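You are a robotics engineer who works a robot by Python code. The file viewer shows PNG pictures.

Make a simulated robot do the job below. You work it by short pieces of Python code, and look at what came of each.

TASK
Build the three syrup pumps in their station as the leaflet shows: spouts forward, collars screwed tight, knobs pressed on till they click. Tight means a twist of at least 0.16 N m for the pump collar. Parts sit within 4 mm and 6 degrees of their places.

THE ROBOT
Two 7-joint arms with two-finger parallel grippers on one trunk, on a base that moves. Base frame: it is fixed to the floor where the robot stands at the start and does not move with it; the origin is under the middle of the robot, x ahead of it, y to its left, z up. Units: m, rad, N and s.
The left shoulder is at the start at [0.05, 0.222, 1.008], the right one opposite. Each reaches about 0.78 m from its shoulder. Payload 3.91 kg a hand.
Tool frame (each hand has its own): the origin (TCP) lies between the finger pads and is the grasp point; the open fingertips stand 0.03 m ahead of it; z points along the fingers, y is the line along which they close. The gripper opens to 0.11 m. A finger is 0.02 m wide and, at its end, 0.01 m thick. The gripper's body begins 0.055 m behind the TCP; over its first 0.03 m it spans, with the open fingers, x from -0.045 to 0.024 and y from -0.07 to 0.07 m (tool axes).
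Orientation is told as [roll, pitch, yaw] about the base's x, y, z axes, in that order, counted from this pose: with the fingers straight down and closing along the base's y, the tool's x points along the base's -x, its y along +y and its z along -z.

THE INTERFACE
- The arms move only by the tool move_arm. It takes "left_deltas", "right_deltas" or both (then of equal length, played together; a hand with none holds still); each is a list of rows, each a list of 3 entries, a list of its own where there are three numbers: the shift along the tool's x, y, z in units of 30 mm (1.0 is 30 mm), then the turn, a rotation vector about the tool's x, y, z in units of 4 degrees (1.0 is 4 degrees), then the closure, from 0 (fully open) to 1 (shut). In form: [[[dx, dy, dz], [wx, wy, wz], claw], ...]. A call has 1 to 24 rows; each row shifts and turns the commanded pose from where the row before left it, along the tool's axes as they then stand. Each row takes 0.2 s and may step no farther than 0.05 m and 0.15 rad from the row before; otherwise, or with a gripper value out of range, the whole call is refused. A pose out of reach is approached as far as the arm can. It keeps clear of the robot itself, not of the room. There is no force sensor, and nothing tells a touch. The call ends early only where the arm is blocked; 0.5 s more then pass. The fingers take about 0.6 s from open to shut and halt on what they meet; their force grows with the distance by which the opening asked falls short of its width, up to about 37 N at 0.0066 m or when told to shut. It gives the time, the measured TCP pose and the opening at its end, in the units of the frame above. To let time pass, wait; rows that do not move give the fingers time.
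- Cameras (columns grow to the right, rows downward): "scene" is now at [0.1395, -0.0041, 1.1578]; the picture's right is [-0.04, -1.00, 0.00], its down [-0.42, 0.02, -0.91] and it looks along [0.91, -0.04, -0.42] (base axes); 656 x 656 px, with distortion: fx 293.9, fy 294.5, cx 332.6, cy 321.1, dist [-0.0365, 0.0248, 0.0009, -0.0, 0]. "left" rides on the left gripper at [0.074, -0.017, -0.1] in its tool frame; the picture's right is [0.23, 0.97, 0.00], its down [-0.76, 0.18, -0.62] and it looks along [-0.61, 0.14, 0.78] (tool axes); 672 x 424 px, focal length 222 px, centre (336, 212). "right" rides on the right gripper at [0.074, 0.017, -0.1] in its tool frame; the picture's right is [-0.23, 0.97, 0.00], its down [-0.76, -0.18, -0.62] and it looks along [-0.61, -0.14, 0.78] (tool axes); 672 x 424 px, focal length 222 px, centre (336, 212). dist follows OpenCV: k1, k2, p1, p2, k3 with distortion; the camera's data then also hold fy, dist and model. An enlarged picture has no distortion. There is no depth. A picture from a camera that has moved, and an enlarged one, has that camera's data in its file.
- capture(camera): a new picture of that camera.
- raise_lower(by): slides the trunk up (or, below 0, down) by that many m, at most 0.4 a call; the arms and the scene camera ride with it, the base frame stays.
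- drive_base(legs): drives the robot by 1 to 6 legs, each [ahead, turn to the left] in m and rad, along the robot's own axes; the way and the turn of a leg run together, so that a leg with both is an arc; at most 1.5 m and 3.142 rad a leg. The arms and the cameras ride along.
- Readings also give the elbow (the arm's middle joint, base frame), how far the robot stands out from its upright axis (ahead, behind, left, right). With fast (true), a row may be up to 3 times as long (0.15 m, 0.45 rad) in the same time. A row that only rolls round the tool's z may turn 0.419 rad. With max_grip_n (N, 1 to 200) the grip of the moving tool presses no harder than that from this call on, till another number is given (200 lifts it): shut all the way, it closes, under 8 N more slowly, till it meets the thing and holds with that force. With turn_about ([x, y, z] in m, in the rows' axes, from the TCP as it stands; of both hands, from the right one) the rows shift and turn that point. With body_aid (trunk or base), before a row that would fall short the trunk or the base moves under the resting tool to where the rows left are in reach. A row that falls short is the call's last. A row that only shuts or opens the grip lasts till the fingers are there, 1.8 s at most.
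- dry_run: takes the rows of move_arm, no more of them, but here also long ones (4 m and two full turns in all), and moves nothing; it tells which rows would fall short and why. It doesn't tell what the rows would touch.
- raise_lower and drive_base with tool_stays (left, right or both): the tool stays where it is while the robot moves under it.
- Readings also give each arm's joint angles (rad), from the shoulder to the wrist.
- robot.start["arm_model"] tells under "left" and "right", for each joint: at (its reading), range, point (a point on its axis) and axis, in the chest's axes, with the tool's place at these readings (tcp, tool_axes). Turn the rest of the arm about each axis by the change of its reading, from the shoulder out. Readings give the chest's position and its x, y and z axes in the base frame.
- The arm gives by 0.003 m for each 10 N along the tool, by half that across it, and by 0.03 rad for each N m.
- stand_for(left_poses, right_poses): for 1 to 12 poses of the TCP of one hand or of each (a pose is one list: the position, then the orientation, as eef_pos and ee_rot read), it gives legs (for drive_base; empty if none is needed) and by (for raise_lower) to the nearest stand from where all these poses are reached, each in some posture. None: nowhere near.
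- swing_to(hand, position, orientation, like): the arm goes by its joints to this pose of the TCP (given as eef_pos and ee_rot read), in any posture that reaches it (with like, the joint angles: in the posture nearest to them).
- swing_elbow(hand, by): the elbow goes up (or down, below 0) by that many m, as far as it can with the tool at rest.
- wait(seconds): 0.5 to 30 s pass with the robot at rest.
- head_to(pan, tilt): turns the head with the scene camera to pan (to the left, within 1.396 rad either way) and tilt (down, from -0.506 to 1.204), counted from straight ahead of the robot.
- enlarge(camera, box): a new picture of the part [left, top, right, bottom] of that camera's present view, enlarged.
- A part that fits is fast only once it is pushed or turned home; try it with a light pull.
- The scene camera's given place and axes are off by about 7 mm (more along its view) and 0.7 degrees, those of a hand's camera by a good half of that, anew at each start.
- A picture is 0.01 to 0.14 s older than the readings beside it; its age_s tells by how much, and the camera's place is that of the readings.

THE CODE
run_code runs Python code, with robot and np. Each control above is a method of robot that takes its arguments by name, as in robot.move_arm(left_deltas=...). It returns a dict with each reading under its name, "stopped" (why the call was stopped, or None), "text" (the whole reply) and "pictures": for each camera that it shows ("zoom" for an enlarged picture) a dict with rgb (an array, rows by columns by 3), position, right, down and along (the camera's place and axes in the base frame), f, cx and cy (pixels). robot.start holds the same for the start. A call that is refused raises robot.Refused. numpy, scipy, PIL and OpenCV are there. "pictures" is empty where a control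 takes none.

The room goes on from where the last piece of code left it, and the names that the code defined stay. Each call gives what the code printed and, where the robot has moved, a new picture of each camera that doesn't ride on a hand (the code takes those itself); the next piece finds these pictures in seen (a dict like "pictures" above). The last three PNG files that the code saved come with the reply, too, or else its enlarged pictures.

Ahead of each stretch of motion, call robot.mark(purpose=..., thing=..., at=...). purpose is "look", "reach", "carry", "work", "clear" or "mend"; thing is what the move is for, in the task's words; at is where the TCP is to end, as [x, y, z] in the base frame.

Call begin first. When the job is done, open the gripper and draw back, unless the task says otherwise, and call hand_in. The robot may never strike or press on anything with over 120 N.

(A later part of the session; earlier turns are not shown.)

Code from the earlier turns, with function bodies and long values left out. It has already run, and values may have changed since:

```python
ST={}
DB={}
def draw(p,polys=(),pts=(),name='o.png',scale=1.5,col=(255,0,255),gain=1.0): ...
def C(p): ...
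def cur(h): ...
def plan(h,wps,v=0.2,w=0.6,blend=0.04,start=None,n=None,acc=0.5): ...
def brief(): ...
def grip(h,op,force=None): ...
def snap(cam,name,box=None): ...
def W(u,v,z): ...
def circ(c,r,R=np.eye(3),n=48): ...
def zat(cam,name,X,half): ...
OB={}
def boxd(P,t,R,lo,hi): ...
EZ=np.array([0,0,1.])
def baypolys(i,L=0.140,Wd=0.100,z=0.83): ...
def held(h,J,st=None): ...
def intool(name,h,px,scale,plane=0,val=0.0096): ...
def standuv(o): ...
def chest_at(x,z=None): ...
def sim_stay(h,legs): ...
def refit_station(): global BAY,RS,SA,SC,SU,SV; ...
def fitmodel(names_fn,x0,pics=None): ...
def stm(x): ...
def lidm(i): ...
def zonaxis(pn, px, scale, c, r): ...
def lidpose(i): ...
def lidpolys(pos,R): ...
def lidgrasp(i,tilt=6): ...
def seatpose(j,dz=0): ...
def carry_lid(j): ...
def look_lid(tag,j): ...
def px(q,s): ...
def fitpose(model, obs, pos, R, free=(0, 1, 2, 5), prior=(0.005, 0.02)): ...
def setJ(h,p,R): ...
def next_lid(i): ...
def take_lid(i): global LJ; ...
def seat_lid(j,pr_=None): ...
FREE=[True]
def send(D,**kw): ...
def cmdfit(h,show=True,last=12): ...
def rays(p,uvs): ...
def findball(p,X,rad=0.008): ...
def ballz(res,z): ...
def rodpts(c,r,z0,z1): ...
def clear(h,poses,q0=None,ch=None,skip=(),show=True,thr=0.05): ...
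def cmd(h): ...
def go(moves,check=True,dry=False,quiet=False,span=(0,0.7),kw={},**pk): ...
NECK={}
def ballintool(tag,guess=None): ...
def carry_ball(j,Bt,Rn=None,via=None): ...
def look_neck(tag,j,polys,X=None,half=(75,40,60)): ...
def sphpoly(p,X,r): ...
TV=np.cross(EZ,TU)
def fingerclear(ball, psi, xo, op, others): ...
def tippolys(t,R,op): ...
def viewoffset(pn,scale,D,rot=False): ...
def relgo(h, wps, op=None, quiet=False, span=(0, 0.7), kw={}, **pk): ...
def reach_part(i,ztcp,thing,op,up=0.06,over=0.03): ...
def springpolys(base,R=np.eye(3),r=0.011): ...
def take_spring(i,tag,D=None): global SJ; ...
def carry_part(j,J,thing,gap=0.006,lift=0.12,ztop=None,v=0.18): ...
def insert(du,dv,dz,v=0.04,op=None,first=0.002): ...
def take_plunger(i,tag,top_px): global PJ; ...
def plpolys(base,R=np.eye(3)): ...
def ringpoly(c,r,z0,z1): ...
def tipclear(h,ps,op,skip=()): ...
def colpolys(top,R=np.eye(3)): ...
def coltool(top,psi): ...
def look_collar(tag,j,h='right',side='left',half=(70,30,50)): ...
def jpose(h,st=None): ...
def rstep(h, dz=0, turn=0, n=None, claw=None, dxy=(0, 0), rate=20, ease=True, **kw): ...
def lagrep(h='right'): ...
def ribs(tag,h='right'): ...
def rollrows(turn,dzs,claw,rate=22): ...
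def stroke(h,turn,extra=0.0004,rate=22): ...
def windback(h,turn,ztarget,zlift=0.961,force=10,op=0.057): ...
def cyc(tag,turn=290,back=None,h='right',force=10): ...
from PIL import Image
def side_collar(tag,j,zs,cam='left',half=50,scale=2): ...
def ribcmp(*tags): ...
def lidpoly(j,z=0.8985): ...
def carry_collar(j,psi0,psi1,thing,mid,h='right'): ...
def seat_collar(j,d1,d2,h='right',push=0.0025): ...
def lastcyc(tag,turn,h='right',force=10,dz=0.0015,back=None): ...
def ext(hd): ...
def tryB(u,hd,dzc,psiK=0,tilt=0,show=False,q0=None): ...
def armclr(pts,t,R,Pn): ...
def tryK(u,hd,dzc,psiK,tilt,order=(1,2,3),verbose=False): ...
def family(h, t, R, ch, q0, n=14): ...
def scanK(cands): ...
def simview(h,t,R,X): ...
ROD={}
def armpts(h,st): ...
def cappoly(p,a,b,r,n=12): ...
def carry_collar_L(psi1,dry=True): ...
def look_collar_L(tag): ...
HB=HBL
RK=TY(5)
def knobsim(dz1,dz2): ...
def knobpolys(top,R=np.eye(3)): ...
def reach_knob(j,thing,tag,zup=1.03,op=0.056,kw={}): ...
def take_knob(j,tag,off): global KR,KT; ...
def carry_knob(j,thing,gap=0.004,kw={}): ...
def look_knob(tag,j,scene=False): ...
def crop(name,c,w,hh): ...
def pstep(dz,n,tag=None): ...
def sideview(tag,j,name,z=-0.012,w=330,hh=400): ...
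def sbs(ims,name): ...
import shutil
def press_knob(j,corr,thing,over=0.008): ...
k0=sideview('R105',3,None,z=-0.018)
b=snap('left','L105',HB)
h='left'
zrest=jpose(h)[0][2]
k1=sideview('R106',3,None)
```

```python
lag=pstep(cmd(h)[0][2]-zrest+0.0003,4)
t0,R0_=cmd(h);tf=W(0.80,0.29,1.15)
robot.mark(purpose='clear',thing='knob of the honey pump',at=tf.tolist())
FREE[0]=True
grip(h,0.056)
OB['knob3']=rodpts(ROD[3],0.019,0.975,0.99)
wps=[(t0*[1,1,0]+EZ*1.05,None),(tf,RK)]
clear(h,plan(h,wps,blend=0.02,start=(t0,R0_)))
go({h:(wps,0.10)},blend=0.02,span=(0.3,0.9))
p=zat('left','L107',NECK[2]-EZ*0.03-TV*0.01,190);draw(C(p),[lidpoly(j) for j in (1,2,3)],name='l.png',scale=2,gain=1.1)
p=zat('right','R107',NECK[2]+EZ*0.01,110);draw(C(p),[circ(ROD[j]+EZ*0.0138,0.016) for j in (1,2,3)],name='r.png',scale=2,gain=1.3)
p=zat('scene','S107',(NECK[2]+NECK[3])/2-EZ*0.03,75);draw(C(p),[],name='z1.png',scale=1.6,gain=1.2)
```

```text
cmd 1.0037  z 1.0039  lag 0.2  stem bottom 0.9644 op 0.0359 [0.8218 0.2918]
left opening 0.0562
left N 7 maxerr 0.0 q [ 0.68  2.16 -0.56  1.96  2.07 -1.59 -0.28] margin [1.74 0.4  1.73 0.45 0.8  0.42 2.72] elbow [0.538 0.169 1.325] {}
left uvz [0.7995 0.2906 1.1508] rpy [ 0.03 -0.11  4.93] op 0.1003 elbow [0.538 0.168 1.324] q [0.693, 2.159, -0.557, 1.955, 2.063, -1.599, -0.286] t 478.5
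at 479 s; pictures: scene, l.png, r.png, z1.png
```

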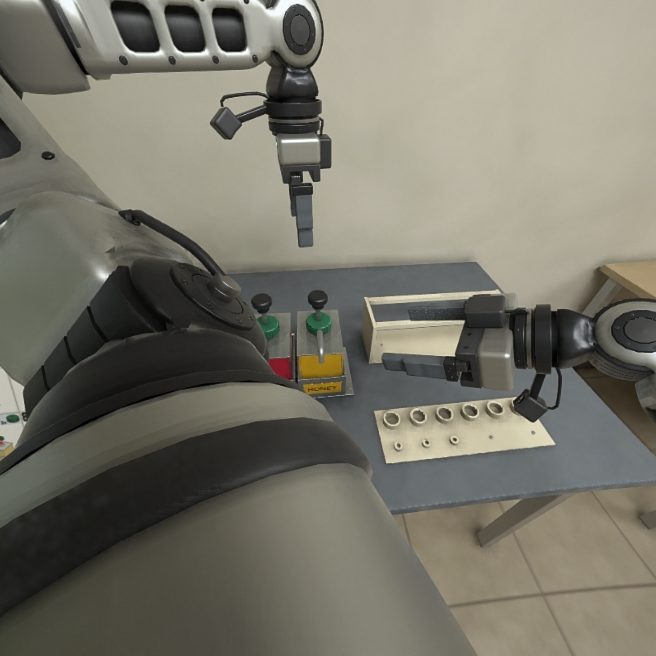

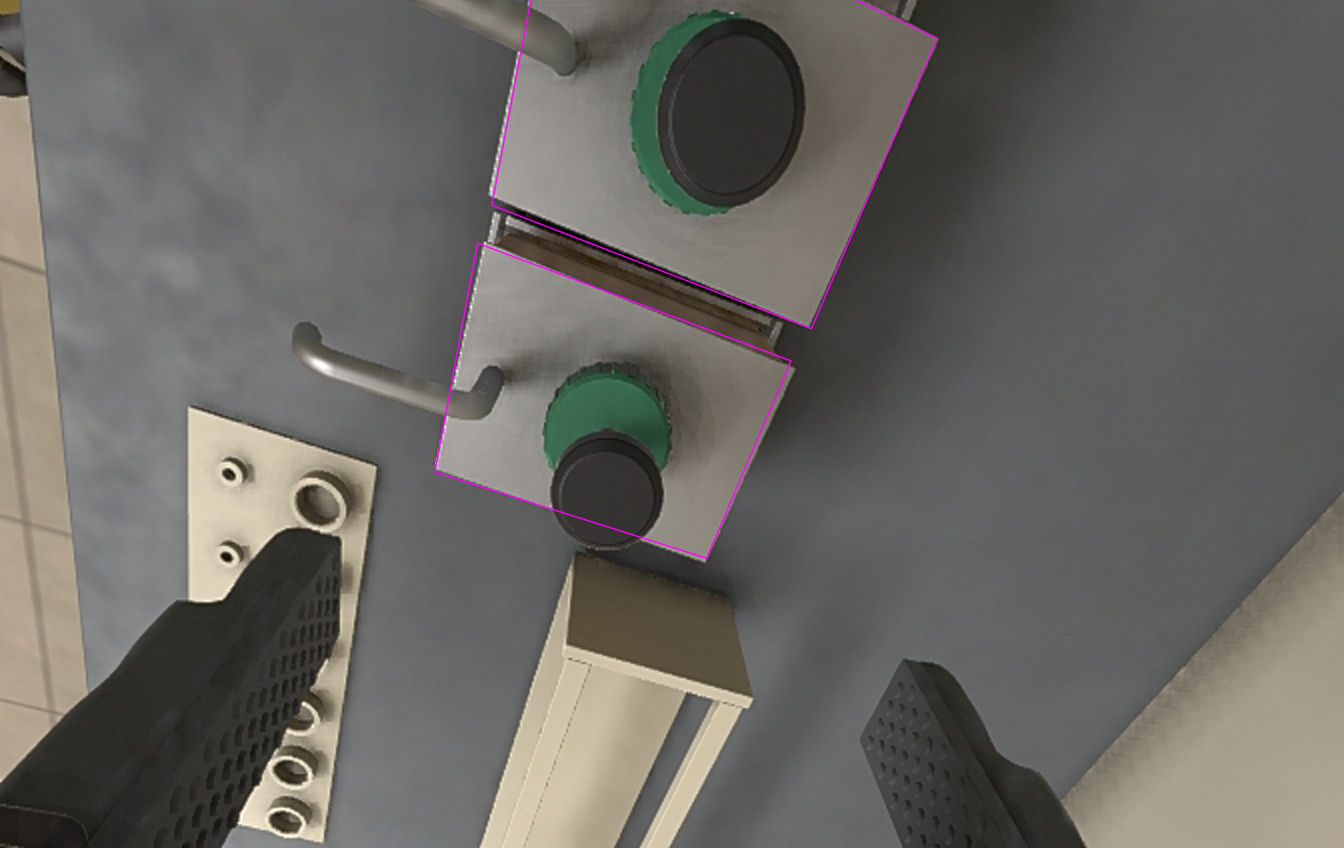

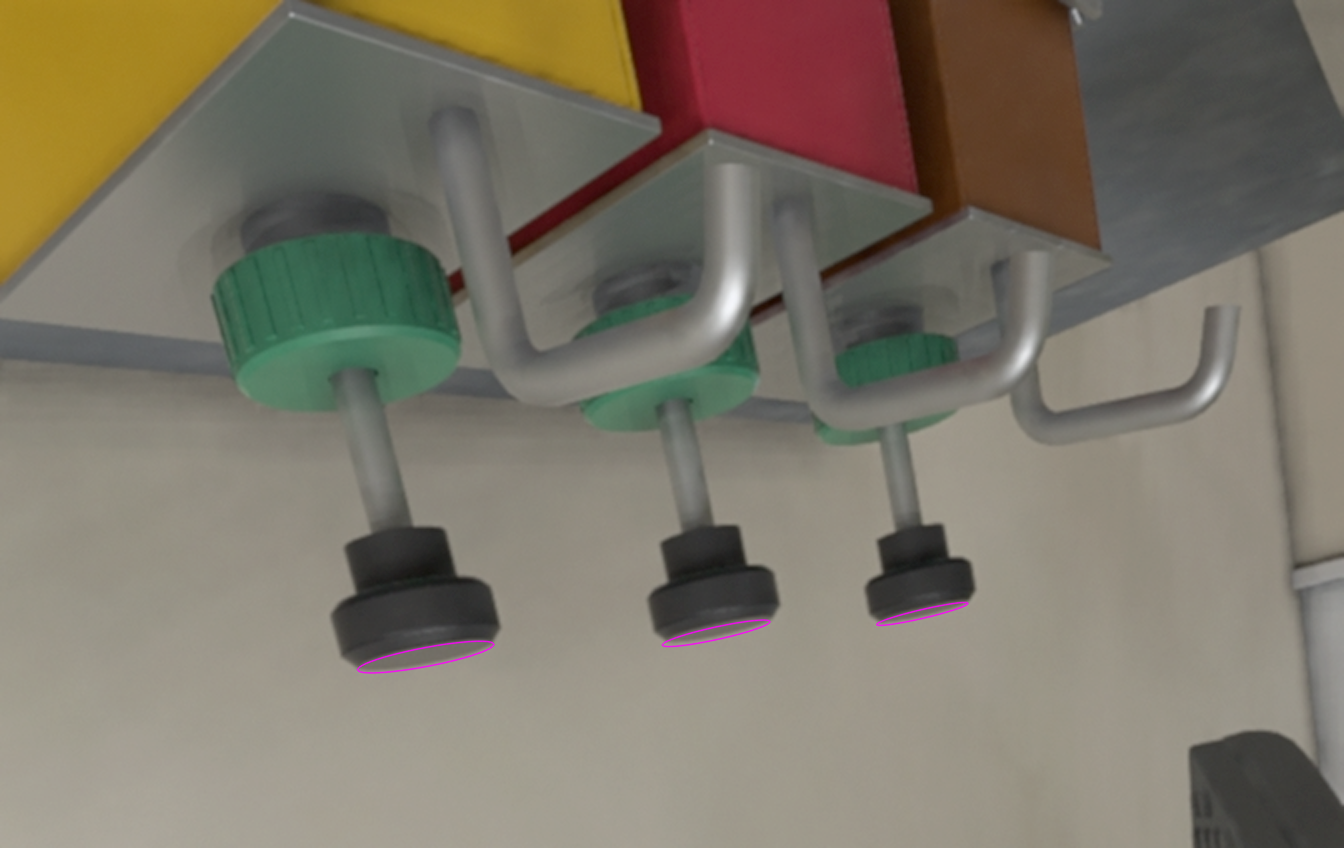

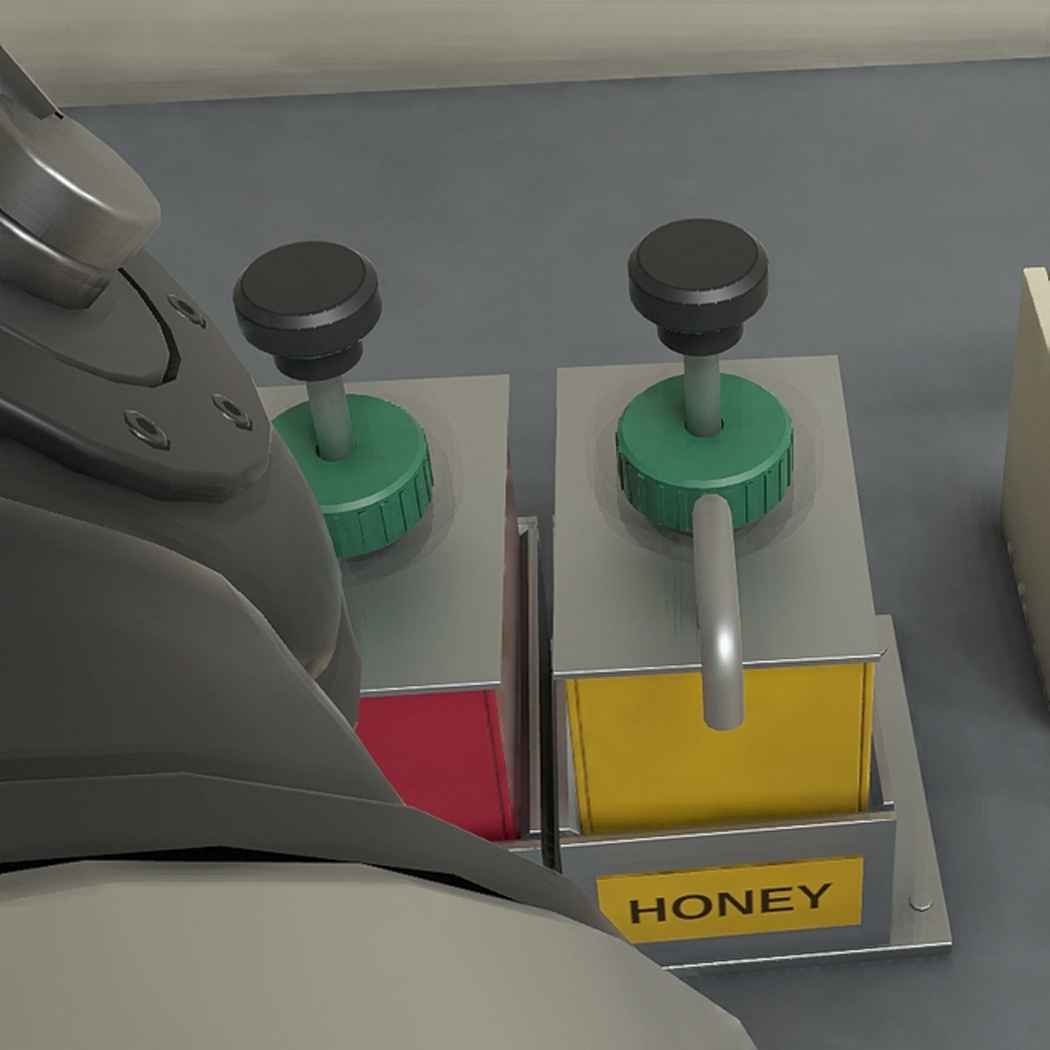

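```python
p=snap('right','R108');a=DB['R85_full']['rgb']
Image.fromarray(np.vstack([a,p['rgb']])).resize((1008,1272),Image.BICUBIC).save('r.png')
q=snap('left','L108');Image.fromarray(q['rgb']).resize((1344,848),Image.BICUBIC).save('l.png');brief()
```

```text
left [ 1.1656 -0.5439  1.1508] uv [0.7995 0.2906] rpy [  0.03  -0.11 -35.97] op 0.1003 elbow [0.538 0.168 1.324] q [0.693, 2.159, -0.557, 1.955, 2.063, -1.599, -0.286]
right [ 1.147  -0.7789  1.0612] uv [0.9393 0.1007] rpy [  0.23 -66.09 104.08] op 0.0904 elbow [ 1.128 -0.28   1.08 ] q [1.169, -0.113, -1.283, 1.374, 1.957, -0.974, -0.932]
t 478.5 chest [0.7816, -0.9288, 1.1922] stopped None
at 479 s; pictures: r.png, l.png
```

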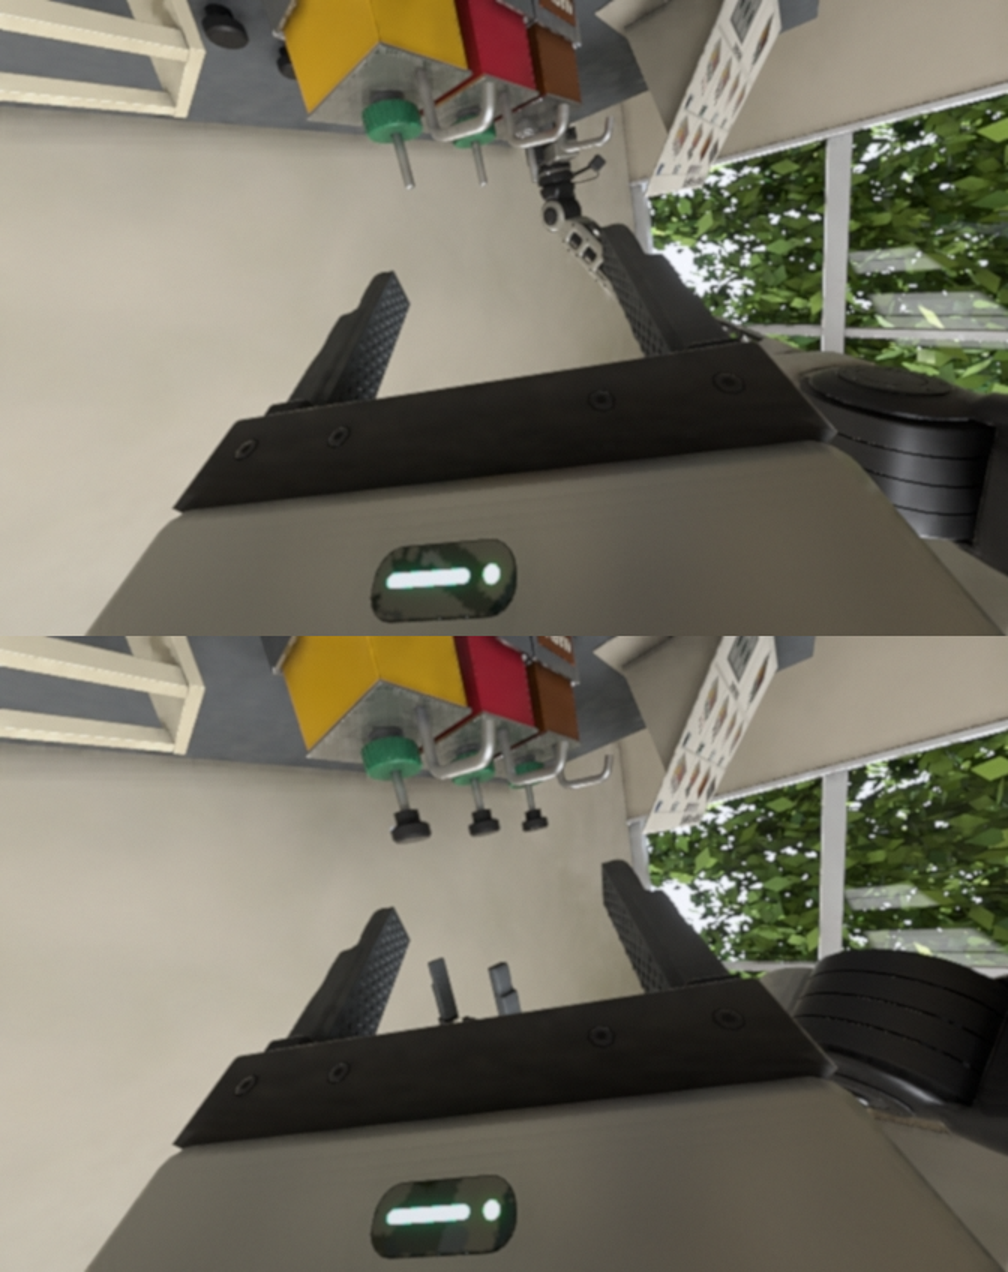

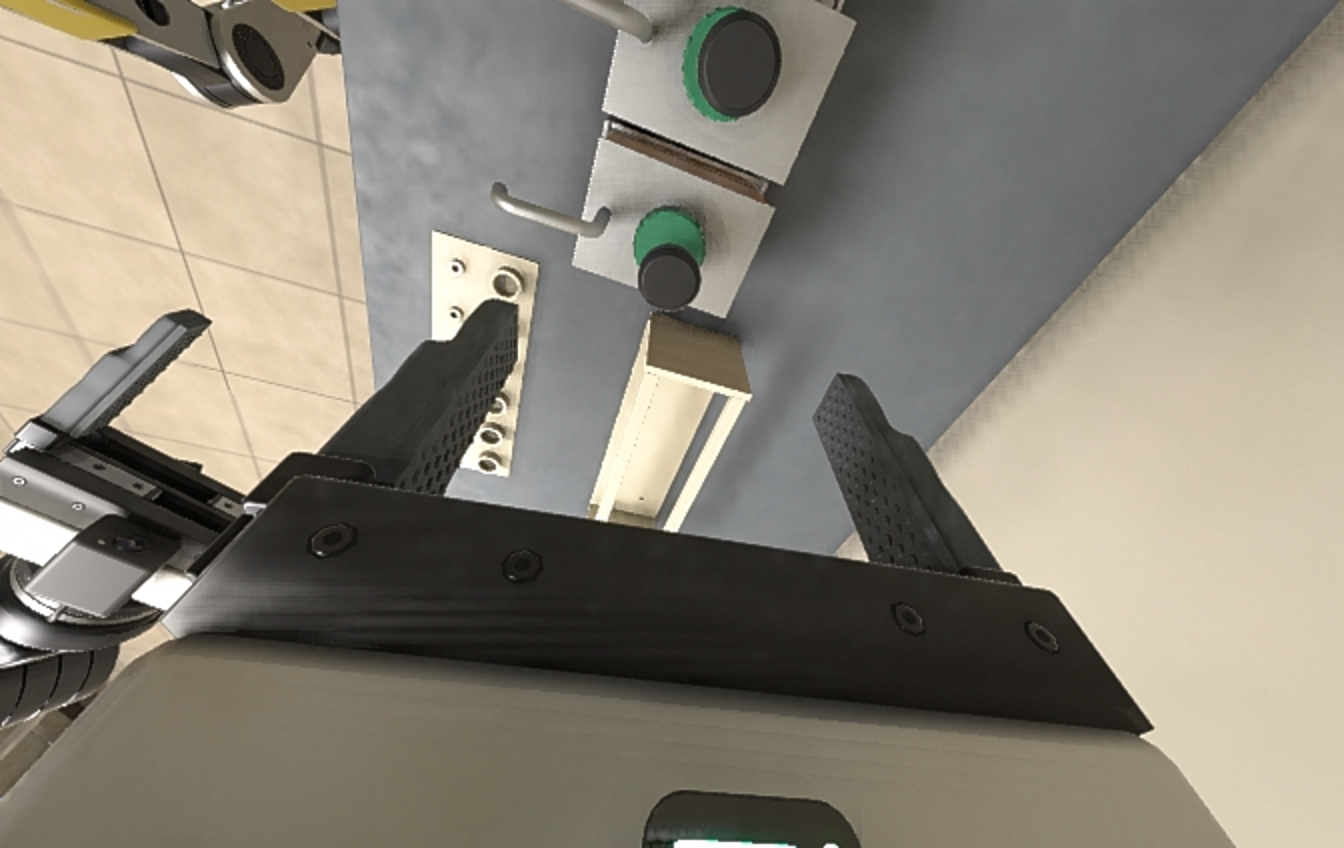

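Request:
hand_in()

```text
Handed in.
```

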